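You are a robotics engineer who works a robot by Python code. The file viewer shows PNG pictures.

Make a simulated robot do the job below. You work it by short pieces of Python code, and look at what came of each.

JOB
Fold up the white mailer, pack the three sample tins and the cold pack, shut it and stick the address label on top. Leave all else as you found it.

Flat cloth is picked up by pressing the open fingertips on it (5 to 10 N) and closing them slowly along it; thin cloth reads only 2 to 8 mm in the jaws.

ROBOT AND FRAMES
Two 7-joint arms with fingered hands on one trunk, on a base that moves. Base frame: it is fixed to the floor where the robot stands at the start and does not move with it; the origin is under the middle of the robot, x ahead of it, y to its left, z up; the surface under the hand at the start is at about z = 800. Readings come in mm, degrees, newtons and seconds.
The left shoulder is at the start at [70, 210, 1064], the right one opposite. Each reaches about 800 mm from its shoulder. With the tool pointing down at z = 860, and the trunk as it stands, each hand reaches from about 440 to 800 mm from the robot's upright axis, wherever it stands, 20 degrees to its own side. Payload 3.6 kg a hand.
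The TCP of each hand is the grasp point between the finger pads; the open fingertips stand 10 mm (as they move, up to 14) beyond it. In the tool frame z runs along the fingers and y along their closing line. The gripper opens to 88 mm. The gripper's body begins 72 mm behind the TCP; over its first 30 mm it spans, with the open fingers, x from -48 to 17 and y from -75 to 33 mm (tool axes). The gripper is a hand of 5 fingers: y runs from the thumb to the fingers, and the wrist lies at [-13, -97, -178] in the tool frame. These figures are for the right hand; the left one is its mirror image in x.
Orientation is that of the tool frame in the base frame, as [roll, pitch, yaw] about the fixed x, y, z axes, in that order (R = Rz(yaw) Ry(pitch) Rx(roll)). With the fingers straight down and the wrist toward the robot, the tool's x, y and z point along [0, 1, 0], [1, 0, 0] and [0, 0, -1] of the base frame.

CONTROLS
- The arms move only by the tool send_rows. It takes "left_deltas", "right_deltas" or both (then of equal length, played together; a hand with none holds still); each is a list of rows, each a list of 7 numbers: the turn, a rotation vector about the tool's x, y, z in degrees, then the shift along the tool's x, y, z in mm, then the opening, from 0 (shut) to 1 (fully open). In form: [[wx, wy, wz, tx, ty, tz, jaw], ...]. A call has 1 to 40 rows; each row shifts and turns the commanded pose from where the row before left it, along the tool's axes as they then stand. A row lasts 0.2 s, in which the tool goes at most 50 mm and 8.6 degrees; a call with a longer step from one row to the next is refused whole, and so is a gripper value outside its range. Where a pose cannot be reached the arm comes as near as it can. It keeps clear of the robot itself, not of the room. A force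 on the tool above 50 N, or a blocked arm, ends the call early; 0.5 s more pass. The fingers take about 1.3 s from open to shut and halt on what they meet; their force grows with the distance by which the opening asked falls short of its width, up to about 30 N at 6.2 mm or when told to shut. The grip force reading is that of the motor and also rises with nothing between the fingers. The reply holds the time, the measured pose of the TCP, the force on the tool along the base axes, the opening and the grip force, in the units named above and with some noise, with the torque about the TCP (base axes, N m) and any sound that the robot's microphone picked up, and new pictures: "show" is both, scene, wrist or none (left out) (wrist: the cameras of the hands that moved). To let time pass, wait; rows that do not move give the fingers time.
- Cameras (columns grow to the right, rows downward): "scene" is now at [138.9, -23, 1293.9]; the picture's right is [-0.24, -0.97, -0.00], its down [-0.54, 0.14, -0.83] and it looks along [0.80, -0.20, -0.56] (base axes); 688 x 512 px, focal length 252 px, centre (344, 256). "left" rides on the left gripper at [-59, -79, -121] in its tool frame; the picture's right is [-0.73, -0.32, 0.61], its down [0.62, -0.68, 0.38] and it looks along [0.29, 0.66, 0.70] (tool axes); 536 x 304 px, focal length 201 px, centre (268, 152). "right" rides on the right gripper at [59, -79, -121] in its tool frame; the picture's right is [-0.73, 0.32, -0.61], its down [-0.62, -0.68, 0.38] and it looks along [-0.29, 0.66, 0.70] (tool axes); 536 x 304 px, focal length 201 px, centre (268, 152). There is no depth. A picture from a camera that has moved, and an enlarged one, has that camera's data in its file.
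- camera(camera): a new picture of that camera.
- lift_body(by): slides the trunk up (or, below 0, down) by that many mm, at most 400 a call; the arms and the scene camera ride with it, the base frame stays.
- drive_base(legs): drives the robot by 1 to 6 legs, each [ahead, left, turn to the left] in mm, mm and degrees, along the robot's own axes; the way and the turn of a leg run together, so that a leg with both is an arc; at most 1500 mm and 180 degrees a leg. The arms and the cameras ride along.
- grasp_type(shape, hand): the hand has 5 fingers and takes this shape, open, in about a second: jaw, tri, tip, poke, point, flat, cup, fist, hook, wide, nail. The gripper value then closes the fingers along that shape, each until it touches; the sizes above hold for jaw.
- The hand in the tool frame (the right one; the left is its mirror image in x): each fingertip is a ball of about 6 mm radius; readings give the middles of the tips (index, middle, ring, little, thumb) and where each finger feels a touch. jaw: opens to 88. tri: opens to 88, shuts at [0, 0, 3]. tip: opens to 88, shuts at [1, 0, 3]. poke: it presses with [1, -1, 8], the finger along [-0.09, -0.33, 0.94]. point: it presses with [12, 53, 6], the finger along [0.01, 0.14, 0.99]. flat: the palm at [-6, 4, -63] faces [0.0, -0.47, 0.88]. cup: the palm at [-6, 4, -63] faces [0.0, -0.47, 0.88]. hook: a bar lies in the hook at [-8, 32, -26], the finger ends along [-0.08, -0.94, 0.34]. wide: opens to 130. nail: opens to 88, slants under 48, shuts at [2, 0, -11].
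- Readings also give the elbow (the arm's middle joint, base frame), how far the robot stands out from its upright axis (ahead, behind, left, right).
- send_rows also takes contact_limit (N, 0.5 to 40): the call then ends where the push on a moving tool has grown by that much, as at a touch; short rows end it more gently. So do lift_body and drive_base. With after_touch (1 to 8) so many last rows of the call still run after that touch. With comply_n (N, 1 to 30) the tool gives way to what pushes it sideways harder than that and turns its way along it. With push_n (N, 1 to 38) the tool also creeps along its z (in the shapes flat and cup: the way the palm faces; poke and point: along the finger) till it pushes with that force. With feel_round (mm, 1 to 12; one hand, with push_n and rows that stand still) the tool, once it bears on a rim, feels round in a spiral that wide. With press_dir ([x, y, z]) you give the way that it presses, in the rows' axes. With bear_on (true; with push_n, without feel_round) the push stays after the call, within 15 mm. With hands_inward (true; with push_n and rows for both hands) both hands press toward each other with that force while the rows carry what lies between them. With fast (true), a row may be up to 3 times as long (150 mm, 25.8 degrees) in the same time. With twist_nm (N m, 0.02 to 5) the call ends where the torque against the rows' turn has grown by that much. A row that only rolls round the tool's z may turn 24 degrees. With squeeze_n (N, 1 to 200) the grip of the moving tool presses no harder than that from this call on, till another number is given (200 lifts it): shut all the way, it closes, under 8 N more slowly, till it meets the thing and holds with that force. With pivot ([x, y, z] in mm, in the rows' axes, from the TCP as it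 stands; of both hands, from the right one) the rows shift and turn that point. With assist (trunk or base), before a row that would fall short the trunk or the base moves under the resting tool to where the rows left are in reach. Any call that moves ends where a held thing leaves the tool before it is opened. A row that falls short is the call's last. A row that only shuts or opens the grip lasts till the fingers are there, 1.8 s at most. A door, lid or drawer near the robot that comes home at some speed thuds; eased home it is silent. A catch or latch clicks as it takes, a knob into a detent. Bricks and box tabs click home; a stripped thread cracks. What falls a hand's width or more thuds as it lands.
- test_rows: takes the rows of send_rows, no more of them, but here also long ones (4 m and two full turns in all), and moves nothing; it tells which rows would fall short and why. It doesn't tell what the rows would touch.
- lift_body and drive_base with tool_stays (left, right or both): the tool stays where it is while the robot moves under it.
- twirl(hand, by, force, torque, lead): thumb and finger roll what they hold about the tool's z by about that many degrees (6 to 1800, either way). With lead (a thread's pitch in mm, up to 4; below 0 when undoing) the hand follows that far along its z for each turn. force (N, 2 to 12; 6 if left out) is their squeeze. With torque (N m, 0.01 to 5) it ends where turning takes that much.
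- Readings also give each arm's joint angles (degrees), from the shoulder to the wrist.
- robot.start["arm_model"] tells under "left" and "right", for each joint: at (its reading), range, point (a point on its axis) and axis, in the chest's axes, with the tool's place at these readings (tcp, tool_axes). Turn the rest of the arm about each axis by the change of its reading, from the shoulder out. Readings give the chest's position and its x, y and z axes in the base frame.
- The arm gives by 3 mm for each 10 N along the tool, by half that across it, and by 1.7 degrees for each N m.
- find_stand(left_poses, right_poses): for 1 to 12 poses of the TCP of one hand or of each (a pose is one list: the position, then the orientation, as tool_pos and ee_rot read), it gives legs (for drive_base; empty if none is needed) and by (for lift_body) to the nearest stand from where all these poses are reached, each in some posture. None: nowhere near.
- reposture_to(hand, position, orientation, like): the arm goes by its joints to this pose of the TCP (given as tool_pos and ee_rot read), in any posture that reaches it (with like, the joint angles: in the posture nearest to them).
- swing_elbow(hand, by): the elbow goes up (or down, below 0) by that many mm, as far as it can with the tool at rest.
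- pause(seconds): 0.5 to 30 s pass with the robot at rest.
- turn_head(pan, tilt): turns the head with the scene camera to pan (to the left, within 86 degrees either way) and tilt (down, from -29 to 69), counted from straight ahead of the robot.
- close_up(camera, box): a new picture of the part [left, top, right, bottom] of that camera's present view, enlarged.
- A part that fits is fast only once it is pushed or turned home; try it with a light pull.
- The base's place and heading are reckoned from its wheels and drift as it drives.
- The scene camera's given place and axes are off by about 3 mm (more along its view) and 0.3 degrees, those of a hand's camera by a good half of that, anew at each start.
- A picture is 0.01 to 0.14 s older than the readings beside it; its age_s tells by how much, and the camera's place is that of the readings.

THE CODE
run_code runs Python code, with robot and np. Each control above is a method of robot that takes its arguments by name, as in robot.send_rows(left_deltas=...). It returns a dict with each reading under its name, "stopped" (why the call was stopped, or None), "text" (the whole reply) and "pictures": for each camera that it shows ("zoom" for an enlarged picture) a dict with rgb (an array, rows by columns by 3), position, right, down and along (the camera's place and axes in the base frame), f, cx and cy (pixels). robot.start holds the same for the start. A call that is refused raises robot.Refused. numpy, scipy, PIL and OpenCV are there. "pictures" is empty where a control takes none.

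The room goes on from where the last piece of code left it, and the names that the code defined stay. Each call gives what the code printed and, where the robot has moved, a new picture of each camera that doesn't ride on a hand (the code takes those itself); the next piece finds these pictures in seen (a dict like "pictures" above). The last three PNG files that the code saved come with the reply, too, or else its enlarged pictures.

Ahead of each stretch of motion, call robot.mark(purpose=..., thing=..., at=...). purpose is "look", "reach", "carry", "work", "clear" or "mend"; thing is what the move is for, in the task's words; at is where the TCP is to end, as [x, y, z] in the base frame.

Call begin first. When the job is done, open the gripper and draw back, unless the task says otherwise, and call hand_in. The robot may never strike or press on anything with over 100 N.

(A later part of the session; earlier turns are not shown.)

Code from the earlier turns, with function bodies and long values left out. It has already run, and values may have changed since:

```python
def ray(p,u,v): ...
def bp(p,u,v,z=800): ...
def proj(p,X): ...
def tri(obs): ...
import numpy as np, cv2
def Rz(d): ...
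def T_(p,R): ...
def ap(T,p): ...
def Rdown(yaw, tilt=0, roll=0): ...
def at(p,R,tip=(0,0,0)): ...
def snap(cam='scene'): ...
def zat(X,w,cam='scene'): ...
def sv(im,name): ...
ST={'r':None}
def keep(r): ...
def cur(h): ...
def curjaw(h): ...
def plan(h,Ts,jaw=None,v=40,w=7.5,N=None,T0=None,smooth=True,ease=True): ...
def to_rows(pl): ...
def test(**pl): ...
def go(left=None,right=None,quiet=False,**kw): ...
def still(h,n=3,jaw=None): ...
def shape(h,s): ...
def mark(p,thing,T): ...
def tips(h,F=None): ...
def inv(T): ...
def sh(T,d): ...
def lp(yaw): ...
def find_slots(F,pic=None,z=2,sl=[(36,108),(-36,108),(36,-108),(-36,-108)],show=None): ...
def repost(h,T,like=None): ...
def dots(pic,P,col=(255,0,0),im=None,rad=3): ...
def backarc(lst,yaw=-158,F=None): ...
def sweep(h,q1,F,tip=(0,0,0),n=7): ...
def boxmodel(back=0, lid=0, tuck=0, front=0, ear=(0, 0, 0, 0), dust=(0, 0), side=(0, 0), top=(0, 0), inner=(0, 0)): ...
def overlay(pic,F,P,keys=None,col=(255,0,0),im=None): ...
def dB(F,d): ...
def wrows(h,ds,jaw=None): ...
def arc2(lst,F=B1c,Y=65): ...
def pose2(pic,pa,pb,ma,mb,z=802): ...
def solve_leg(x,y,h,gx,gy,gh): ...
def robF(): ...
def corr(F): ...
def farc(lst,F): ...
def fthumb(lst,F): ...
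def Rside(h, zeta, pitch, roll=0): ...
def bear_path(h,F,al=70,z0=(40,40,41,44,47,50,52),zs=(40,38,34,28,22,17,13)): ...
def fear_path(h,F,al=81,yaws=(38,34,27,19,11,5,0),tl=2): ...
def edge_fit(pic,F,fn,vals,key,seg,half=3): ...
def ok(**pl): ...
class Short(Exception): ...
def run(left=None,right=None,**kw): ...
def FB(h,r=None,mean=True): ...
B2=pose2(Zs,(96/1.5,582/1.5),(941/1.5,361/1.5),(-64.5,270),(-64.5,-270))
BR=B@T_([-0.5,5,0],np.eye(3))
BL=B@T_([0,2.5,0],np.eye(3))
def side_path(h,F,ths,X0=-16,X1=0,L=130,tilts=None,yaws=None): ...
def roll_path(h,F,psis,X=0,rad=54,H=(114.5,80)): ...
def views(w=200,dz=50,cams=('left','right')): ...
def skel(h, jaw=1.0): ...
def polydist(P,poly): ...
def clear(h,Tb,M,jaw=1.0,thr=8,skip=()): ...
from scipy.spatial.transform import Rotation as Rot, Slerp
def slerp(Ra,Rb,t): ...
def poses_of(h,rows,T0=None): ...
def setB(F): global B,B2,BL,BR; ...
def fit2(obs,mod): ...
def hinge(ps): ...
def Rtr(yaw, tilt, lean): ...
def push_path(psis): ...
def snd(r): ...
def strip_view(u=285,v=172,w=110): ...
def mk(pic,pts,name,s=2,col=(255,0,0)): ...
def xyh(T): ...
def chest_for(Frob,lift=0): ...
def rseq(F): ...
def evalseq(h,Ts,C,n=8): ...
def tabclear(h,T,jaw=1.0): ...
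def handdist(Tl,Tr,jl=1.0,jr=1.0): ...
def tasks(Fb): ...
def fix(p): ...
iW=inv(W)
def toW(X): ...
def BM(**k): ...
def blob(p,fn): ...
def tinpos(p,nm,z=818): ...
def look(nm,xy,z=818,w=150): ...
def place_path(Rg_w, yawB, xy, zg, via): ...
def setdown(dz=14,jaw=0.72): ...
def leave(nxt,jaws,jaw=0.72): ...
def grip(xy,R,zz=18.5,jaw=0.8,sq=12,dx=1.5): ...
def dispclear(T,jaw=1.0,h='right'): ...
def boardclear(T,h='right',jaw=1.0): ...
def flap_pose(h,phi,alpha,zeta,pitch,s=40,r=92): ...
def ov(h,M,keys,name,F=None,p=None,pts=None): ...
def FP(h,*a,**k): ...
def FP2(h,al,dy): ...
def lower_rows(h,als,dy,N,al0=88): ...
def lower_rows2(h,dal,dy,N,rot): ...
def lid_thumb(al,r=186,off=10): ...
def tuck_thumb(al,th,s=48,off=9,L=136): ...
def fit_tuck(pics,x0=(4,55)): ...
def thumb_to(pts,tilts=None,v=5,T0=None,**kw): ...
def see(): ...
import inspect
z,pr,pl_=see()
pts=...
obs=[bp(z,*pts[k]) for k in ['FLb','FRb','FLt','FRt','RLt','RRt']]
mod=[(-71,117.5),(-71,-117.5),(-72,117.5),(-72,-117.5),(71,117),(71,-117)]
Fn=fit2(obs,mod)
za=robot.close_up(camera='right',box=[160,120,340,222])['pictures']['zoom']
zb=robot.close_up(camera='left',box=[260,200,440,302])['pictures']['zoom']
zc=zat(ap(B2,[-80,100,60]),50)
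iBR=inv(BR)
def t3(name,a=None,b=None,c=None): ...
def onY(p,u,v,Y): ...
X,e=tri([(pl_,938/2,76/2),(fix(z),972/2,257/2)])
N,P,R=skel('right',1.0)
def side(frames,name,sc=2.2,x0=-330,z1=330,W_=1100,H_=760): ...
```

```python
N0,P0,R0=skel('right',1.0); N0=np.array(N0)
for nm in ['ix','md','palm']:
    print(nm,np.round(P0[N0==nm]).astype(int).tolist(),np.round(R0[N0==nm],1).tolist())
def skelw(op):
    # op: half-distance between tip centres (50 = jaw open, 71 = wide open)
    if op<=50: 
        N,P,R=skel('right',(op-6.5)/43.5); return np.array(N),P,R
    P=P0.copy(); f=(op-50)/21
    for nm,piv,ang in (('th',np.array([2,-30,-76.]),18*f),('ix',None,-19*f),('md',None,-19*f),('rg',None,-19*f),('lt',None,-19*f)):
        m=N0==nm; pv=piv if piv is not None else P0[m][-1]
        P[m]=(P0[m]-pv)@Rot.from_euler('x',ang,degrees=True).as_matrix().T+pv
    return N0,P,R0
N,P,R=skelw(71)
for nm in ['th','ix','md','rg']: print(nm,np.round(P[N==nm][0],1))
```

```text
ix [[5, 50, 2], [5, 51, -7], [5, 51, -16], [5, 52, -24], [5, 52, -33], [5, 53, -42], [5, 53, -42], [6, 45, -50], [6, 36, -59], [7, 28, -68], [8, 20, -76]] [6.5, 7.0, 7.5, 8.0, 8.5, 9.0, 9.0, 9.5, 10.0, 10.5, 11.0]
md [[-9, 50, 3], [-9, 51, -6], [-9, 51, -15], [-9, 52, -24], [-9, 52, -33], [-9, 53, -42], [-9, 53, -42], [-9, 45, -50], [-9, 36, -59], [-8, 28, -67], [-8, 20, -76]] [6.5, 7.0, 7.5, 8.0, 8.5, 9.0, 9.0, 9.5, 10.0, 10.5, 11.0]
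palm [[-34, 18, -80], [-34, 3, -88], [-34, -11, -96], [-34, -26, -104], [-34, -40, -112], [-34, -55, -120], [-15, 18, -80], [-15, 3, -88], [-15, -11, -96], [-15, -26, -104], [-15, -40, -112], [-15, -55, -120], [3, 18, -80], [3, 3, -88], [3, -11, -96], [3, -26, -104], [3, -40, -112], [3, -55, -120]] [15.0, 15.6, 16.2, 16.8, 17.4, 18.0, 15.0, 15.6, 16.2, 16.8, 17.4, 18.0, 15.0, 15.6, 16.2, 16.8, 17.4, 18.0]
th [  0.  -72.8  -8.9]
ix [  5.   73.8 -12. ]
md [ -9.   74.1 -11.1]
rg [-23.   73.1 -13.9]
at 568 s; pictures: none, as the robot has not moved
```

```python
H2=np.array([71.,74.5]); LL=136.5; LF=65.5
def mech(a,ph):
    C=H2+LL*np.array([-np.cos(a),np.sin(a)]); t=ph-a; d=np.array([-np.cos(t),-np.sin(t)]); return C,C+LF*d,d
def ik2(E):
    v=np.array(E)-H2; r=np.linalg.norm(v); ph=np.arccos(np.clip((r*r-LL*LL-LF*LF)/(2*LL*LF),-1,1))
    return np.degrees(np.arctan2(v[1],-v[0])+np.arctan2(LF*np.sin(ph),LL+LF*np.cos(ph))),np.degrees(ph)
def dense(N,P,R,nm,k=6):
    p=P[N==nm]; r=R[N==nm]; s=np.linspace(0,len(p)-1,(len(p)-1)*k+1); i=np.arange(len(p))
    return np.stack([np.interp(s,i,p[:,j]) for j in range(3)],1),np.interp(s,i,r)
def simtuck(keys,yaw=15,mu=0.5,tp=250.,sb=25.,tl=140.,a0=6.5,p0=30.,off=(0,0),verbose=True,kn=2.5,nsub=1.0):
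    # keys: (X,z of thumb ball, tilt, half-opening)
    keys=np.array(keys,float); q=np.radians([a0,p0]); ph0=q[1]; al0=q[0]; kc=tp/np.radians(sb); kl=tl/np.radians(4); tang={}; log=[]; prev=None; Fm=0
    for j in range(len(keys)-1):
        n=int(max(np.linalg.norm(keys[j+1,:2]-keys[j,:2]),abs(keys[j+1,2]-keys[j,2])*2,abs(keys[j+1,3]-keys[j,3])*2)/0.6*nsub)+1
        for i in range(n):
            k=keys[j]+(keys[j+1]-keys[j])*(i+1)/n
            N,P,R=skelw(k[3]); Tb=at([k[0]+off[0],0,k[1]+off[1]],Rdown(yaw,k[2]),P[N=='th'][0]); G={}
            for nm in ('th','ix','md','rg','palm'):
                p,r=(P[N==nm],R[N==nm]) if nm=='palm' else dense(N,P,R,nm,9 if nm=='th' else 2)
                G[nm]=((p@Tb[:3,:3].T+Tb[:3,3])[:,[0,2]],r)
            G['wall']=(np.array([[-66.5,72.5]]),np.array([1.5])); G['wall2']=(np.array([[-66.5,zz] for zz in np.arange(2,72,1.)]),np.full(70,1.5))
            if prev is None: prev=G
            tnew=dict(tang)
            for it in range(12):
                C,E,d=mech(*q); Q=np.zeros(2); K=np.diag([kl,kc])+np.eye(2)*300; cons={}
                Q[1]-=np.clip(kc*(q[1]-ph0),-tp,tp); Q[0]-=np.clip(kl*(q[0]-al0),-tl,tl)
                if abs(kc*(q[1]-ph0))>tp: K[1,1]-=kc*0.7
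                if abs(kl*(q[0]-al0))>tl: K[0,0]-=kl*0.7
                if q[0]<0.02: Q[0]+=(0.02-q[0])*3e4; K[0,0]+=3e4
                if it==0: qs=q.copy()
                for nm,(p,r) in G.items():
                    for seg,(A_,B_) in (('f',(C,E)),('l',(H2,C))):
                        if seg=='l' and nm.startswith('wall'): continue
                        u=B_-A_; s=np.clip((p-A_)@u/(u@u),0,1); c=A_+s[:,None]*u; dv=c-p; ds=np.linalg.norm(dv,axis=1); pen=r+1.5-ds; m=pen.argmax()
                        if pen[m]<=0: tnew.pop((nm,seg),None); continue
                        nn=dv[m]/max(ds[m],1e-6); tt=np.array([-nn[1],nn[0]]); cp=c[m]
                        J=np.stack([np.array([cp[1]-H2[1],-(cp[0]-H2[0])]),np.array([-(cp[1]-C[1]),cp[0]-C[0]]) if seg=='f' else np.zeros(2)],1)
                        kk=kn*(4 if nm.startswith('wall') else 1); mm=0.35 if nm.startswith('wall') else mu
                        Fn=kk*pen[m]; slip=tt@((p[m]-prev[nm][0][m])-J@(q-qs)); Ft=tang.get((nm,seg),0)+kk*slip; st=abs(Ft)<=mm*Fn; Ft=np.clip(Ft,-mm*Fn,mm*Fn); tnew[(nm,seg)]=Ft
                        F=Fn*nn+Ft*tt; Q+=J.T@F; K+=kk*np.outer(J.T@nn,J.T@nn)+kk*np.outer(J.T@tt,J.T@tt)*(1 if st else 0.15); cons[(nm,seg)]=(F,s[m],m,st)
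                dq=np.linalg.solve(K,Q); q=q+np.clip(dq,-0.01,0.01)
            tang=tnew; prev=G
            ph0=np.clip(ph0,q[1]-tp/kc,q[1]+tp/kc); al0=np.clip(al0,q[0]-tl/kl,q[0]+tl/kl)
            Fh=sum([v[0] for kx,v in cons.items() if not kx[0].startswith('wall')],np.zeros(2)); Fm=max(Fm,np.linalg.norm(Fh))
        C,E,d=mech(*q); log.append((Tb,k,np.degrees(q),E,Fh))
        if verbose: print(np.round(k),'al,ph',np.round(np.degrees(q)),'tip',np.round(E),'F',np.round(Fh,1),{a+b:(round(v[1],2),int(v[2]),'stick' if v[3] else 'slip') for (a,b),v in cons.items()})
    return log,round(Fm,1)
print(mech(np.radians(6.5),np.radians(30))[:2])
for E in [(-110,50),(-95,50),(-85,70),(-78,90),(-58,96)]: print(E,np.round(ik2(E)))
K1=[(-142,48,30,71),(-132,48,30,71),(-118,42,30,71),(-104,40,30,71),(-94,48,30,71),(-88,66,30,71),(-82,82,30,71),(-64,85,30,71)]
import time; t=time.time(); log,Fm=simtuck(K1); print(Fm,time.time()-t)
```

```text
(array([-64.6,  90. ]), array([-124.7,   63.8]))
(-110, 50) [ 9. 54.]
(-95, 50) [14. 73.]
(-85, 70) [23. 85.]
(-78, 90) [32. 92.]
(-58, 96) [ 38. 109.]
[-132.   48.   30.   71.] al,ph [ 7. 31.] tip [-124.   64.] F [0.7 0.1] {'thf': (np.float64(1.0), 15, 'stick')}
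[-118.   42.   30.   71.] al,ph [11. 52.] tip [-113.   57.] F [6.7 1.4] {'thf': (np.float64(1.0), 15, 'stick')}
[-104.   40.   30.   71.] al,ph [15. 70.] tip [-98.  55.] F [5.4 2.1] {'thf': (np.float64(1.0), 14, 'stick')}
[-94.  48.  30.  71.] al,ph [20. 82.] tip [-88.  63.] F [5.  1.2] {'thf': (np.float64(1.0), 15, 'stick')}
[-88.  66.  30.  71.] al,ph [28. 88.] tip [-82.  82.] F [4.8 0.7] {'thf': (np.float64(1.0), 15, 'stick')}
[-82.  82.  30.  71.] al,ph [35. 93.] tip [-76.  98.] F [4.7 0.2] {'thf': (np.float64(1.0), 15, 'stick')}
[-64.  85.  30.  71.] al,ph [ 40. 109.] tip [-58. 101.] F [4.2 0.2] {'thf': (np.float64(1.0), 15, 'stick')}
7.2 2.4389562606811523
at 568 s; pictures: none, as the robot has not moved
```

```python
Kb=[(-142,48,30,71),(-132,48,30,71),(-118,42,30,71),(-104,42,30,71),(-94,50,30,71),(-86,68,30,71),(-78,82,28,71),(-63,85,24,68)]
K2=Kb+[(-62,85,22,60),(-62,85,22,52),(-62,85,22,46),(-63,85,20,42),(-65,85,18,40),(-70,86,15,40),(-78,86,12,40)]
log,Fm=simtuck(K2); print(Fm)
def side2(log,idx,name,sc=2.2,x0=-330,z1=330):
    im=np.full((760,1100,3),255,np.uint8); f=lambda x,zz:(int((x-x0)*sc),int((z1-zz)*sc))
    cv2.line(im,f(-330,0),f(170,0),(0,120,0),1); cv2.polylines(im,[np.array([f(-66.5,74),f(-66.5,1),f(71,1),f(71,75)])],False,(0,0,0),4)
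    cols=[(255,0,0),(0,0,255),(0,150,0),(200,0,200),(200,120,0),(0,170,170),(90,90,90)]
    for i,j in enumerate(idx):
        Tb,k,q,E,F=log[j]; c=cols[i%7]; N,P,R=skelw(k[3]); Wp=P@Tb[:3,:3].T+Tb[:3,3]
        for n,p,r in zip(N,Wp,R):
            if n in('th','md','palm'): cv2.circle(im,f(p[0],p[2]),int(r*sc),c,1)
        C,E,d=mech(*np.radians(q)); cv2.polylines(im,[np.array([f(*H2),f(*C),f(*E)])],False,c,3)
    sv(im,name)
side2(log,[1,6,10],'s.png')
```

```text
[-132.   48.   30.   71.] al,ph [ 7. 31.] tip [-124.   64.] F [0.7 0.1] {'thf': (np.float64(1.0), 15, 'stick')}
[-118.   42.   30.   71.] al,ph [11. 52.] tip [-113.   57.] F [6.7 1.4] {'thf': (np.float64(1.0), 15, 'stick')}
[-104.   42.   30.   71.] al,ph [15. 70.] tip [-98.  57.] F [5.6 1.4] {'thf': (np.float64(1.0), 15, 'stick')}
[-94.  50.  30.  71.] al,ph [21. 82.] tip [-88.  65.] F [5.  1.2] {'thf': (np.float64(1.0), 15, 'stick')}
[-86.  68.  30.  71.] al,ph [29. 90.] tip [-80.  83.] F [4.7 0.7] {'thf': (np.float64(1.0), 15, 'stick')}
[-78.  82.  28.  71.] al,ph [36. 97.] tip [-71.  98.] F [4.5 0.3] {'thf': (np.float64(1.0), 15, 'stick')}
[-63.  85.  24.  68.] al,ph [ 40. 110.] tip [-56. 100.] F [4.1 0.3] {'thf': (np.float64(1.0), 15, 'stick')}
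[-62.  85.  22.  60.] al,ph [ 40. 110.] tip [-56. 100.] F [4.1 0.2] {'thf': (np.float64(1.0), 15, 'stick')}
[-62.  85.  22.  52.] al,ph [ 39. 109.] tip [-57. 100.] F [3.9 0.2] {'thf': (np.float64(1.0), 14, 'stick')}
[-62.  85.  22.  46.] al,ph [ 36. 110.] tip [-58.  92.] F [-3.9 -0.5] {'thf': (np.float64(1.0), 5, 'slip'), 'ixl': (np.float64(0.5), 0, 'slip'), 'mdl': (np.float64(0.47), 0, 'slip')}
[-63.  85.  20.  42.] al,ph [ 28. 110.] tip [-58.  73.] F [-0.5 -2.1] {'thf': (np.float64(0.83), 0, 'slip'), 'ixl': (np.float64(0.51), 0, 'slip'), 'mdl': (np.float64(0.48), 0, 'slip')}
[-65.  85.  18.  40.] al,ph [ 23. 107.] tip [-61.  63.] F [-0.3 -2.5] {'thf': (np.float64(0.67), 0, 'slip'), 'ixl': (np.float64(0.53), 0, 'slip'), 'mdl': (np.float64(0.5), 0, 'slip')}
[-70.  86.  15.  40.] al,ph [ 19. 104.] tip [-64.  54.] F [-2.7 -2.6] {'ixl': (np.float64(0.54), 0, 'slip'), 'mdl': (np.float64(0.51), 0, 'slip'), 'wall2f': (np.float64(1.0), 52, 'slip')}
[-78.  86.  12.  40.] al,ph [ 15. 102.] tip [-64.  43.] F [-2.  -2.2] {'ixl': (np.float64(0.58), 0, 'slip'), 'mdl': (np.float64(0.55), 0, 'slip'), 'wall2f': (np.float64(1.0), 41, 'slip')}
7.2
at 568 s; pictures: s.png
```

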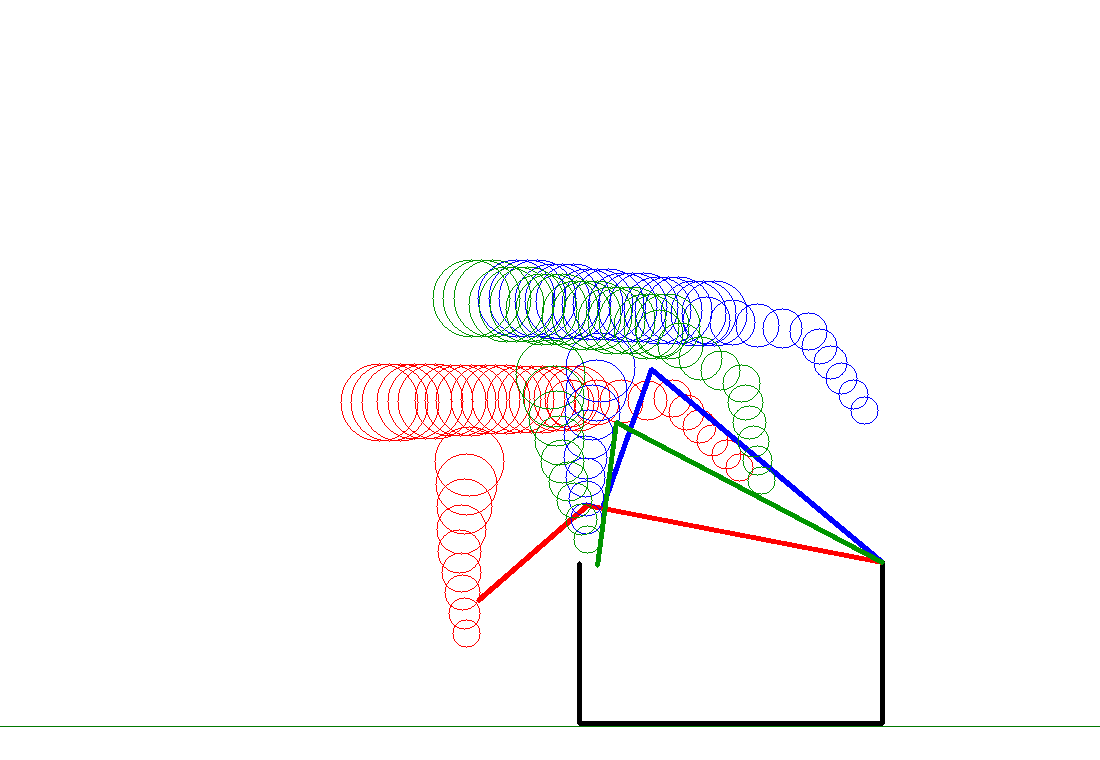

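```python
for kw in [dict(mu=0.35),dict(mu=0.9),dict(tp=330.),dict(tp=150.),dict(off=(-4,0)),dict(off=(4,3)),dict(off=(0,-3)),dict(sb=15.),dict(tl=220.,mu=0.4)]:
    log,Fm=simtuck(K2,verbose=False,**kw); print(kw,Fm,[ (np.round(l[2]).astype(int).tolist(),np.round(l[3]).astype(int).tolist()) for l in (log[1],log[6],log[10],log[-1])])
def thw(op): N,P,R=skelw(op); return P[N=='th'][0]
def Tk(k,yaw=15,Y=45,tip=None): return BR@at([k[0],Y,k[1]],Rdown(yaw,k[2]),thw(k[3]) if tip is None else tip)
print(np.round(Tk(K2[0])[:3,3]),np.round(cur('right')[:3,3]))
for yaw in (10,15,20,25):
    Ts=[Tk(k,yaw) for k in K2]
    print(yaw,ok(right=plan('right',Ts,1.0,v=15)),min(handdist(cur('left'),T,0.7,1.0) for T in Ts))
print(ST['r']['right_joints'] if 'right_joints' in ST['r'] else [k for k in ST['r']])
```

```text
{'mu': 0.35} 7.2 [([11, 52], [-113, 57]), ([40, 110], [-56, 100]), ([28, 110], [-58, 73]), ([15, 102], [-64, 43])]
{'mu': 0.9} 20.2 [([11, 52], [-113, 57]), ([40, 110], [-56, 100]), ([28, 110], [-58, 74]), ([15, 102], [-64, 43])]
{'tp': 330.0} 9.2 [([10, 51], [-113, 57]), ([40, 110], [-56, 101]), ([28, 110], [-59, 74]), ([15, 102], [-64, 43])]
{'tp': 150.0} 4.8 [([11, 53], [-112, 57]), ([40, 111], [-55, 100]), ([28, 111], [-57, 73]), ([15, 102], [-64, 43])]
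{'off': (-4, 0)} 7.2 [([10, 46], [-116, 58]), ([40, 107], [-60, 101]), ([26, 106], [-63, 70]), ([14, 102], [-64, 41])]
{'off': (4, 3)} 7.2 [([12, 57], [-109, 57]), ([40, 114], [-52, 100]), ([32, 114], [-53, 81]), ([18, 104], [-64, 50])]
{'off': (0, -3)} 7.2 [([11, 52], [-112, 57]), ([40, 110], [-55, 101]), ([26, 110], [-58, 68]), ([12, 101], [-64, 38])]
{'sb': 15.0} 8.4 [([11, 51], [-113, 57]), ([40, 110], [-56, 101]), ([28, 110], [-58, 73]), ([15, 102], [-64, 43])]
{'tl': 220.0, 'mu': 0.4} 7.8 [([11, 51], [-113, 57]), ([39, 110], [-56, 99]), ([28, 110], [-58, 73]), ([15, 102], [-64, 44])]
[ 941. -468.  877.] [ 977. -452.  873.]
Traceback (most recent call last):
  File "code183", line 8, in <module>
    print(yaw,ok(right=plan('right',Ts,1.0,v=15)),min(handdist(cur('left'),T,0.7,1.0) for T in Ts))
                       ~~~~^^^^^^^^^^^^^^^^^^^^^
TypeError: dense() missing 1 required positional argument: 'nm'
at 568 s; pictures: none, as the robot has not moved
```

```python
import dis, types
dense2d=dense
mine={'side','mech','t3','onY','N0','P0','R0','H2','LL','LF','ik2','K1','K2','Kb','log','pts','obs','mod','M','X','e','N','P','R','za','zb','zc','Tk','thw','t','E','kw','Fm','Fn','iB2','iBR','f','k','n','p','r','dense','side2','time','u','v','zz','nm','yaw','Ts'}
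def gl(code):
    s={i.argval for i in dis.get_instructions(code) if i.opname=='LOAD_GLOBAL'}
    for c in code.co_consts:
        if isinstance(c,types.CodeType): s|=gl(c)
    return s
for name_,fn_ in list(globals().items()):
    if isinstance(fn_,types.FunctionType) and fn_.__globals__ is globals():
        hit=gl(fn_.__code__)&mine
        if hit: print(name_,fn_.__code__.co_filename,hit)
dis.dis(plan)
```

```text
2
                STORE_FAST              15 (n)

  26            LOAD_FAST                5 (N)
                TO_BOOL
                POP_JUMP_IF_FALSE       11 (to L8)
                LOAD_GLOBAL             35 (max + NULL)
                LOAD_FAST_LOAD_FAST    245 (n, N)
                CALL                     2
                STORE_FAST              15 (n)

  27    L8:     LOAD_GLOBAL              8 (np)
                LOAD_ATTR               41 (ones + NULL|self)
                LOAD_FAST               15 (n)
                CALL                     1
                STORE_FAST              16 (wt)

  28            LOAD_FAST                8 (ease)
                TO_BOOL
                POP_JUMP_IF_FALSE       16 (to L9)
                LOAD_FAST               15 (n)
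                LOAD_CONST               9 (3)
                COMPARE_OP             148 (bool(>))
                POP_JUMP_IF_FALSE       10 (to L9)
                LOAD_CONST              10 (0.5)
                COPY                     1
                LOAD_FAST               16 (wt)
                LOAD_CONST               2 (0)
                STORE_SUBSCR
                LOAD_FAST               16 (wt)
                LOAD_CONST               4 (-1)
                STORE_SUBSCR

  29    L9:     LOAD_GLOBAL              8 (np)
                LOAD_ATTR               30 (r_)
                LOAD_CONST               2 (0)
                LOAD_GLOBAL              8 (np)
                LOAD_ATTR               33 (cumsum + NULL|self)
                LOAD_FAST               16 (wt)
                CALL                     1
                BUILD_TUPLE              2
                BINARY_SUBSCR
                LOAD_FAST               16 (wt)
                LOAD_ATTR               43 (sum + NULL|self)
                CALL                     0
                BINARY_OP               11 (/)
                LOAD_FAST               14 (c)
                LOAD_CONST               4 (-1)
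                BINARY_SUBSCR
                BINARY_OP                5 (*)
                STORE_FAST              17 (t)

  30            LOAD_GLOBAL              8 (np)
                LOAD_ATTR               45 (interp + NULL|self)
                LOAD_FAST               17 (t)
                LOAD_FAST               14 (c)
                LOAD_GLOBAL              8 (np)
                LOAD_ATTR               47 (arange + NULL|self)
                LOAD_GLOBAL              7 (len + NULL)
                LOAD_FAST               14 (c)
                CALL                     1
                CALL                     1
                CALL                     3
                STORE_FAST              18 (k)

  31            LOAD_GLOBAL              8 (np)
                LOAD_ATTR               48 (c_)
                LOAD_GLOBAL             51 (range + NULL)
                LOAD_CONST               9 (3)
                CALL                     1
                GET_ITER
                LOAD_FAST_AND_CLEAR     19 (i)
                SWAP                     2
       L10:     BUILD_LIST               0
                SWAP                     2
                GET_ITER
       L11:     FOR_ITER                61 (to L12)
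                STORE_FAST              19 (i)
                LOAD_GLOBAL              8 (np)
                LOAD_ATTR               45 (interp + NULL|self)
                LOAD_FAST               18 (k)
                LOAD_GLOBAL              8 (np)
                LOAD_ATTR               47 (arange + NULL|self)
                LOAD_GLOBAL              7 (len + NULL)
                LOAD_FAST               14 (c)
                CALL                     1
                CALL                     1
                LOAD_FAST               11 (p)
                LOAD_CONST               0 (None)
                LOAD_CONST               0 (None)
                BUILD_SLICE              2
                LOAD_FAST               19 (i)
                BUILD_TUPLE              2
                BINARY_SUBSCR
                CALL                     3
                LIST_APPEND              2
                JUMP_BACKWARD           63 (to L11)
       L12:     END_FOR
                POP_TOP
       L13:     SWAP                     2
                STORE_FAST              19 (i)
                BINARY_SUBSCR
                LOAD_ATTR               52 (T)
                STORE_FAST              20 (pp)
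                LOAD_GLOBAL             55 (Slerp + NULL)
                LOAD_GLOBAL              8 (np)
                LOAD_ATTR               47 (arange + NULL|self)
                LOAD_GLOBAL              7 (len + NULL)
                LOAD_FAST               14 (c)
                CALL                     1
                CALL                     1
                LOAD_FAST               12 (R)
                CALL                     2
                PUSH_NULL
                LOAD_GLOBAL              8 (np)
                LOAD_ATTR               57 (clip + NULL|self)
                LOAD_FAST               18 (k)
                LOAD_CONST               2 (0)
                LOAD_GLOBAL              7 (len + NULL)
                LOAD_FAST               14 (c)
                CALL                     1
                LOAD_CONST               1 (1)
                BINARY_OP               10 (-)
                CALL                     3
                CALL                     1
                STORE_FAST              21 (RR)
                LOAD_GLOBAL              8 (np)
                LOAD_ATTR               45 (interp + NULL|self)
                LOAD_FAST               18 (k)
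                LOAD_GLOBAL              8 (np)
                LOAD_ATTR               47 (arange + NULL|self)
                LOAD_GLOBAL              7 (len + NULL)
                LOAD_FAST               14 (c)
                CALL                     1
                CALL                     1
                LOAD_FAST               13 (j)
                CALL                     3
                STORE_FAST              22 (jj)

  32            LOAD_GLOBAL             59 (zip + NULL)
                LOAD_FAST               20 (pp)
                LOAD_FAST               21 (RR)
                LOAD_ATTR               61 (as_matrix + NULL|self)
                CALL                     0
                CALL                     2
                GET_ITER
                LOAD_FAST_AND_CLEAR     23 (a)
                LOAD_FAST_AND_CLEAR     24 (b)
                SWAP                     3
       L14:     BUILD_LIST               0
                SWAP                     2
                GET_ITER
       L15:     FOR_ITER                18 (to L16)
                UNPACK_SEQUENCE          2
                STORE_FAST              23 (a)
                STORE_FAST              24 (b)
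                LOAD_GLOBAL             63 (T_ + NULL)
                LOAD_FAST               23 (a)
                LOAD_FAST               24 (b)
                CALL                     2
                LIST_APPEND              2
                JUMP_BACKWARD           20 (to L15)
       L16:     END_FOR
                POP_TOP
       L17:     SWAP                     3
                STORE_FAST              24 (b)
                STORE_FAST              23 (a)
                LOAD_FAST               22 (jj)
                BUILD_TUPLE              2
                RETURN_VALUE

  --   L18:     SWAP                     2
                POP_TOP

  31            SWAP                     2
                STORE_FAST              19 (i)
                RERAISE                  0

  --   L19:     SWAP                     2
                POP_TOP

  32            SWAP                     3
                STORE_FAST              24 (b)
                STORE_FAST              23 (a)
                RERAISE                  0
ExceptionTable:
  L10 to L13 -> L18 [3]
  L14 to L17 -> L19 [3]
at 568 s; pictures: none, as the robot has not moved
```

```python
for name_,fn_ in list(globals().items()):
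    if isinstance(fn_,types.FunctionType) and fn_.__globals__ is globals():
        hit=gl(fn_.__code__)&mine
        if hit: print(name_,fn_.__code__.co_filename,hit)
ln=None; out={}
for i in dis.get_instructions(plan):
    if i.positions and i.positions.lineno: ln=i.positions.lineno
    if i.opname in('SWAP','COPY','PUSH_NULL','RESUME','TO_BOOL','GET_ITER'): continue
    out.setdefault(ln,[]).append(f"{i.opname.replace('LOAD_','L').replace('STORE_','S')[:9]}:{i.argrepr.replace(' + NULL|self','').replace(' + NULL','') or i.arg}")
for l_ in sorted(out):
    if l_<=26: print(l_,' '.join(out[l_]))
```

```text
plan <string> {'dense'}
t3 code178 {'zb', 'zc', 'iBR', 'za'}
onY code178 {'iBR'}
skelw code180 {'P0', 'R0', 'N0'}
mech code181 {'LF', 'H2', 'LL'}
ik2 code181 {'LF', 'H2', 'LL'}
simtuck code181 {'H2', 'mech', 'dense'}
side2 code182 {'H2', 'mech'}
Tk code183 {'thw'}
18 LFAST:T0 POP_JUMP_:to L1 LGLOBAL:cur LFAST:h CALL:1 JUMP_FORW:to L2 LFAST:T0 BUILD_LIS:1 LGLOBAL:list LFAST:Ts CALL:1 BINARY_OP:+ SFAST:Ts LGLOBAL:curjaw LFAST:h CALL:1 SFAST:j0
19 LFAST:jaw POP_JUMP_:to L3 LFAST:j0 BUILD_LIS:1 LGLOBAL:len LFAST:Ts CALL:1 BINARY_OP:* SFAST:jaws JUMP_FORW:to L5
20 LGLOBAL:np LATTR:isscalar LFAST:jaw CALL:1 POP_JUMP_:to L4 LFAST:j0 BUILD_LIS:1 LFAST:jaw BUILD_LIS:1 LGLOBAL:len LFAST:Ts CALL:1 LCONST:1 BINARY_OP:- BINARY_OP:* BINARY_OP:+ SFAST:jaws JUMP_FORW:to L5
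21 LFAST:j0 BUILD_LIS:1 LGLOBAL:list LFAST:jaw CALL:1 BINARY_OP:+ SFAST:jaws
22 LGLOBAL:dense LFAST_LFA:Ts, jaws LFAST:smooth CALL:3 UNPACK_SE:3 SFAST_SFA:p, R SFAST:j
23 LGLOBAL:np LATTR:maximum LGLOBAL:np LATTR:maximum LGLOBAL:np LATTR:linalg LATTR:norm LGLOBAL:np LATTR:diff LFAST:p LCONST:0 LCONST:('axis',) CALL_KW:2 LCONST:1 LCONST:('axis',) CALL_KW:2 LFAST:v BINARY_OP:/ LGLOBAL:np LATTR:degrees LFAST:R LCONST:None LCONST:-1 BINARY_SL:None LATTR:inv CALL:0 LFAST:R LCONST:1 LCONST:None BINARY_SL:None BINARY_OP:* LATTR:magnitude CALL:0 CALL:1 LFAST:w BINARY_OP:/ CALL:2 LGLOBAL:np LATTR:abs LGLOBAL:np LATTR:diff LFAST:j CALL:1 CALL:1 LCONST:0.2 BINARY_OP:/ LCONST:1e-09 BINARY_OP:+ CALL:2 SFAST:c
24 LGLOBAL:np LATTR:r_ LCONST:0 LGLOBAL:np LATTR:cumsum LFAST:c CALL:1 BUILD_TUP:2 BINARY_SU:None SFAST:c
25 LGLOBAL:max LCONST:1 LGLOBAL:int LGLOBAL:np LATTR:ceil LFAST:c LCONST:-1 BINARY_SU:None LFAST:ease POP_JUMP_:to L6 LFAST:c LCONST:-1 BINARY_SU:None LCONST:2 COMPARE_O:bool(>) POP_JUMP_:to L6 LCONST:1.0 JUMP_FORW:to L7 LCONST:0 BINARY_OP:+ CALL:1 CALL:1 CALL:2 SFAST:n
26 LFAST:N POP_JUMP_:to L8 LGLOBAL:max LFAST_LFA:n, N CALL:2 SFAST:n
at 568 s; pictures: none, as the robot has not moved
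```

```python
from scipy.interpolate import PchipInterpolator
from scipy.spatial.transform import Slerp
def dense(Ts,jaws,smooth=True,*rest):
    if isinstance(Ts,np.ndarray) and Ts.dtype.kind=='U': return dense2d(Ts,jaws,smooth,*rest)
    p=np.array([T[:3,3] for T in Ts]); Rr=Rot.from_matrix([T[:3,:3] for T in Ts]); j=np.array(jaws,float)
    d=np.linalg.norm(np.diff(p,axis=0),axis=1)+2.0*np.degrees((Rr[:-1].inv()*Rr[1:]).magnitude())+40*np.abs(np.diff(j))+1e-3
    s=np.r_[0,np.cumsum(d)]; u=np.concatenate([np.linspace(s[i],s[i+1],20,endpoint=False) for i in range(len(d))]+[[s[-1]]])
    pp=PchipInterpolator(s,p)(u) if smooth and len(Ts)>2 else np.stack([np.interp(u,s,p[:,i]) for i in range(3)],1)
    return pp,Slerp(s,Rr)(u),np.interp(u,s,j)
def simtuck_wrap(*a,**k):
    global dense
    d_=dense; dense=dense2d
    try: return simtuck(*a,**k)
    finally: dense=d_
for yaw in (5,10,15,20,25):
    Ts=[Tk(k,yaw) for k in K2]; pl=plan('right',Ts,1.0,v=15); rows=to_rows(pl)
    print(yaw,len(rows),ok(right=pl),min(handdist(cur('left'),T,0.7,1.0) for T in Ts),np.round(poses_of('right',rows)[-1]-Ts[-1],3).max())
print([k for k in ST['r']])
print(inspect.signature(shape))
```

```text
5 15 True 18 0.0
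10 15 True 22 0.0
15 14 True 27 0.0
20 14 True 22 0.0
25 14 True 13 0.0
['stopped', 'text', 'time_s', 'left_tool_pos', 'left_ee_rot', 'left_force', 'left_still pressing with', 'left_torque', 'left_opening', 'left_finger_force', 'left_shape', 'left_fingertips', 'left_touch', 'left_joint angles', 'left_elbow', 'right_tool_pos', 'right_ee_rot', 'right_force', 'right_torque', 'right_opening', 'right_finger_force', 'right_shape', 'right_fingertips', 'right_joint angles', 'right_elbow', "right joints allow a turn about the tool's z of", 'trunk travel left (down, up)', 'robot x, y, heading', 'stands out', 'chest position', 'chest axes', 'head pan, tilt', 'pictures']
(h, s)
at 568 s; pictures: scene
```

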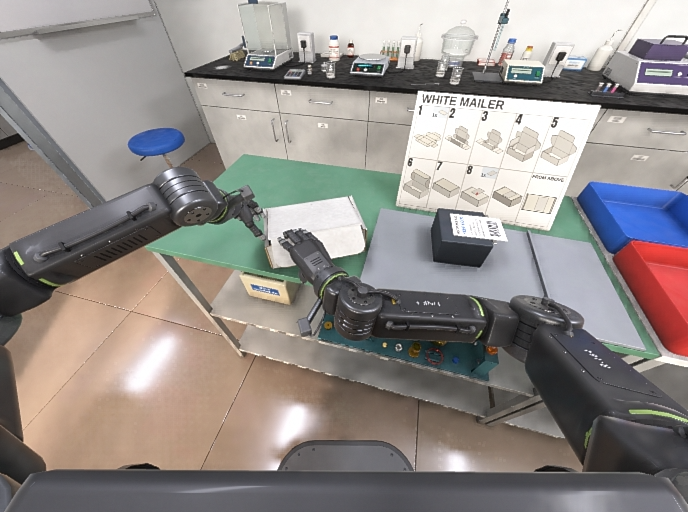

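```python
def hd2(Tl,Tr,op,jl=0.7):
    Nl,P,R=skel('left',jl); Nr,Q,S=skelw(op); P=P@Tl[:3,:3].T+Tl[:3,3]; Q=Q@Tr[:3,:3].T+Tr[:3,3]
    D=np.linalg.norm(P[:,None]-Q[None],axis=2)-R[:,None]-S[None]; i,j=np.unravel_index(D.argmin(),D.shape); return round(D.min()),str(Nl[i]),str(Nr[j])
Tl=sh(cur('left'),dB(BL,[0,-6,0]))
for yaw,Y in ((15,45),(15,35),(10,40),(5,40)):
    print(yaw,Y,[hd2(Tl,Tk(k,yaw,Y),k[3]) for k in K2[1::2]])
Nl,P,R=skel('left',0.7); Tb=iBR@cur('left'); P=P@Tb[:3,:3].T+Tb[:3,3]; Nl=np.array(Nl); print('left cam',np.round(P[Nl=='cam']),R[Nl=='cam'])
print(ST['r']['right_joint angles'],ST['r']['right_elbow'],ST['r']['left_touch'],ST['r']['left_still pressing with'])
print(np.round(Tb,2))
```

```text
15 45 [(36, 'th', 'ix'), (30, 'ix', 'ix'), (33, 'ix', 'ix'), (25, 'cam', 'cam'), (31, 'cam', 'palm'), (32, 'cam', 'palm'), (30, 'cam', 'palm')]
15 35 [(45, 'th', 'ix'), (39, 'ix', 'ix'), (42, 'cam', 'palm'), (29, 'cam', 'cam'), (40, 'cam', 'palm'), (41, 'cam', 'palm'), (39, 'cam', 'palm')]
10 40 [(50, 'cam', 'palm'), (42, 'ix', 'ix'), (40, 'cam', 'palm'), (22, 'cam', 'cam'), (33, 'cam', 'cam'), (36, 'cam', 'palm'), (34, 'cam', 'palm')]
5 40 [(52, 'cam', 'palm'), (52, 'ix', 'ix'), (40, 'cam', 'palm'), (17, 'cam', 'cam'), (28, 'cam', 'cam'), (34, 'cam', 'palm'), (32, 'cam', 'cam')]
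left cam [[-82. 110. 218.]] [18.]
[52.9, 24.0, -82.5, 120.5, -19.9, -56.3, 74.6] [1110.8, -21.8, 894.0] [[-5.3, 40.9, 8.9], None, None, None, [-3.4, -42.2, 9.0]] 22
[[ -0.    1.    0.   -3.7]
 [  0.9   0.   -0.4 120.4]
 [ -0.4  -0.   -0.9  82.9]
 [  0.    0.    0.    1. ]]
at 568 s; pictures: none, as the robot has not moved
```

```python
YAW,YT=20,40
T1=Tk((-143,48,30,71),YAW,YT)
mark('reach','tuck flap of the mailer lid',T1)
r=robot.grasp_type(shape='wide',hand='right'); keep(r)
print(r['right_fingertips'],r['right_opening'],FB('left'))
thW=np.array(r['right_fingertips'][4]); T1=Tk((-143,48,30,71),YAW,YT,thW)
Tl0=cur('left'); Tb=inv(BL)@Tl0
Tn=BL@T_(Tb[:3,3]+[0,-4.3,0],Rz(1.0)@Tb[:3,:3])
Ls=[sh(Tl0,[0,0,6]),sh(Tl0,[0,0,11]),sh(Tn,[0,0,11]),sh(Tn,[0,0,9])]
pR=plan('right',[T1],1.0,v=12,N=5); n=len(to_rows(pR))
pL=plan('left',Ls,curjaw('left'),v=5,N=n,smooth=False,ease=False)
print(n,len(to_rows(pL)),curjaw('left'))
r=run(left=pL,right=pR)
print(tips('left',BL),tips('right',BR),FB('left'),FB('right'))
```

```text
[[5.1, 69.7, -11.7], [-10.6, 69.1, -10.0], [-22.2, 69.4, -13.2], [-38.1, 62.8, -28.8], [-1.3, -69.9, -13.2]] 128.4 [-0.4  3.  23. ]
5 5 0.7
t 571.7 stopped: None
 left pos [889.7, -542.4, 884.2] rot [-178.9, 22.0, -68.2] F [1.7, -3.8, 7.1] M [-0.03, 0.09, 0.02] open 60.0 grip 0.4 q [72.2, 57.3, -70.8, 112.1, 53.5, -67.2, 81.3]
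 right pos [944.1, -469.5, 869.8] rot [149.7, 0.1, -51.3] F [0.3, -0.1, 0.1] M [0.0, 0.02, -0.02] open 129.6 grip 0.1 q [64.7, 17.1, -81.0, 112.0, 8.7, -64.3, 66.2]
   left_touch: [[-3.9, 40.5, 10.0], -, -, -, [0.6, -42.1, 9.4]]
   left joints allow a turn about the tool's z of: [120.0, -100.0]
   right joints allow a turn about the tool's z of: [20.0, -150.0]
[[ 32.9 115.6  81.8]
 [ 30.9 127.8  76.7]
 [ 31.5 141.6  74.2]
 [ 30.6 157.9  79.9]
 [-41.5 116.3  82.5]] [[ -29.7   87.1  115.6]
 [ -23.4   74.6  115.2]
 [ -20.4   62.   118. ]
 [ -28.4   41.7  129.9]
 [-143.1   41.7   45.1]] [-0.4  4.1  7.1] [-0.3  0.2  0.1]
at 572 s; pictures: scene
```

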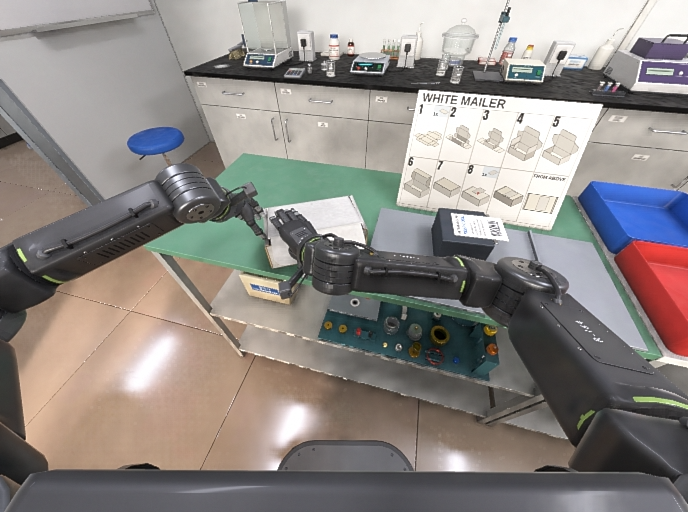

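```python
z=zat(ap(B2,[-30,0,70]),170); sv(z['rgb'],'z.png')
zb=robot.close_up(camera='left',box=[220,120,450,300])['pictures']['zoom']; sv(cv2.resize(zb['rgb'],None,fx=2,fy=2,interpolation=cv2.INTER_CUBIC),'b.png')
pr=snap('right'); mk(pr,[ap(BR,p) for p in [(-128.3,75.4,64.7),(-69.3,113.4,75),(-69,114,2.4),(-128,40,64.7),(-66,98,92)]]+[ap(cur('right'),thW)],'r.png')
print(ST['r']['right_fingertips'])
```

```text
[[4.2, 69.9, -12.2], [-9.7, 71.1, -11.0], [-22.6, 71.2, -14.2], [-38.9, 64.7, -31.7], [0.5, -71.1, -12.9]]
at 572 s; pictures: z.png, b.png, r.png
```

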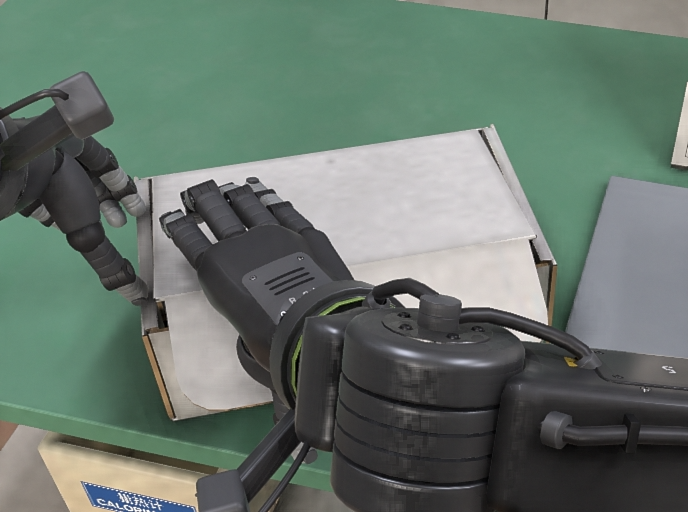

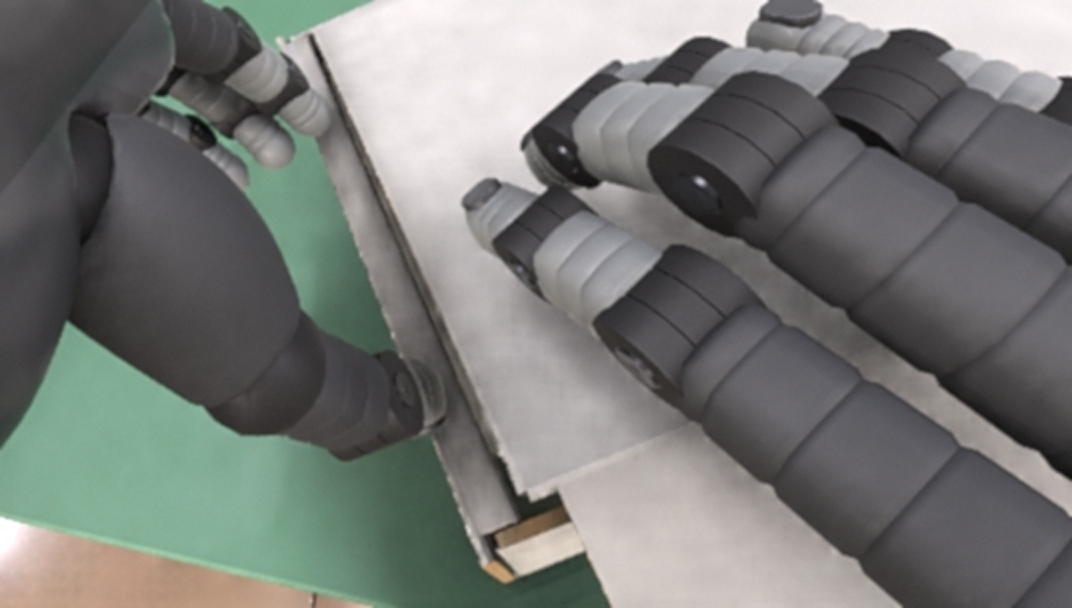

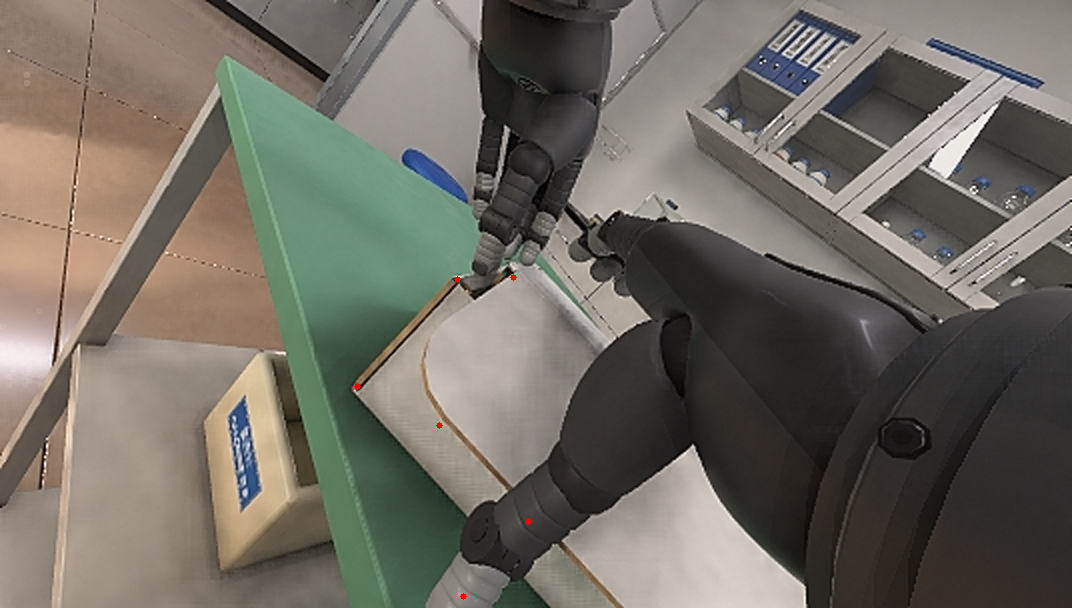

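```python
mark('work','hold the mailer down by its left wall',cur('left'))
pd=[float(x) for x in cur('left')[:3,:3].T@np.array([0,0,-1.])]
r=robot.send_rows(left_deltas=still('left',4),push_n=26,press_dir=pd,bear_on=True); keep(r)
print(r['stopped'],tips('left',BL)[[0,4]],FB('left'),r['left_touch'])
pr=snap('right')
def mpts(al,ph):
    C,E,d=mech(np.radians(al),np.radians(ph)); nrm=np.array([d[1],-d[0]]); C=C+1.5*nrm; E=E+1.5*nrm+1.5*d
    return [(E[0],Y,E[1]) for Y in (75,60,45,30,15,0,-15)]+[(C[0],Y,C[1]) for Y in (98,85,70,55,40)]
im=cv2.resize(np.array(pr['rgb']),None,fx=2,fy=2,interpolation=cv2.INTER_CUBIC)
for (al,ph),c in (((6.5,30),(255,0,0)),((9,30),(0,0,255))):
    for q in proj(pr,np.array([ap(BR,p) for p in mpts(al,ph)])): cv2.circle(im,(int(q[0]*2),int(q[1]*2)),2,c,-1)
sv(im,'r.png')
```

```text
None [[ 34.  116.4  82.9]
 [-41.  118.5  82. ]] [ 0.3  6.2 19.6] [[-3.9, 40.3, 9.2], None, None, None, [0.1, -40.8, 9.0]]
at 573 s; pictures: scene, r.png
```

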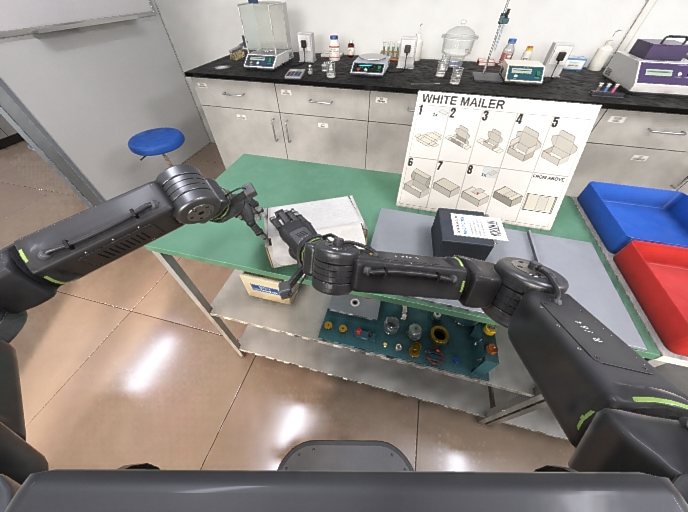

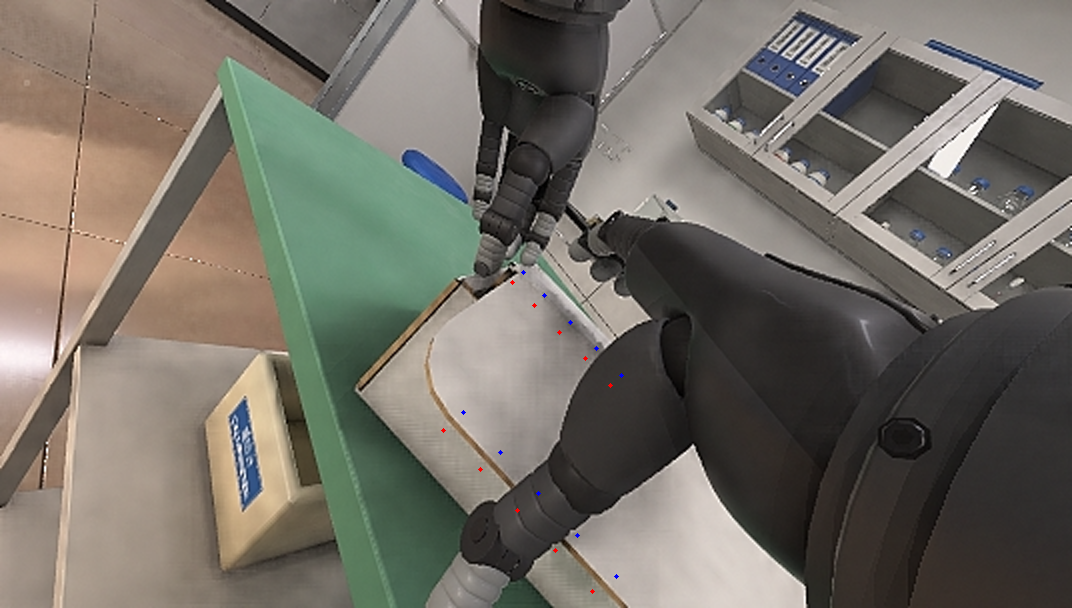

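```python
thW=np.array([0,-71,-12.5])
ks=[(-136,55,30,71),(-128,53,30,71),(-117,46,30,71),(-104,44,30,71),(-95,50,30,71)]
Ts=[Tk(k,YAW,YT,thW) for k in ks]
print([hd2(cur('left'),T,71) for T in Ts])
mark('work','fold the tuck flap of the mailer lid',Ts[-1])
r=run(right=plan('right',Ts,1.0,v=5),contact_limit=12); snd(r)
print(tips('right',BR)[4],FB('right'),FB('left'),r.get('right_touch'),tips('left',BL)[[0,4]])
z,pr,pl_=see()
```

```text
[(32, 'th', 'ix'), (34, 'th', 'ix'), (38, 'th', 'ix'), (30, 'ix', 'ix'), (28, 'ix', 'ix')]
t 576.1 stopped: None
 right pos [900.7, -483.7, 874.9] rot [150.1, -0.1, -51.3] F [3.4, 1.7, -0.1] M [0.02, -0.07, -0.05] open 129.0 grip 0.1 q [67.9, 14.1, -80.2, 100.6, 13.7, -56.9, 63.3]
   left_still pressing with: 26
   left_touch: [[-5.6, 41.6, 9.4], -, -, -, [-3.3, -41.6, 8.9]]
   right_touch: [-, -, -, -, [-2.9, -51.2, -19.0]]
   right joints allow a turn about the tool's z of: [30.0, -50.0]
[-97.6  41.3  50.6] [-3.8 -0.5 -0.1] [-0.4  6.6 26. ] [None, None, None, None, [-2.9, -51.2, -19.0]] [[ 33.8 114.9  82. ]
 [-41.  116.3  81.5]]
at 576 s; pictures: scene, z.png, r.png, l.png
```

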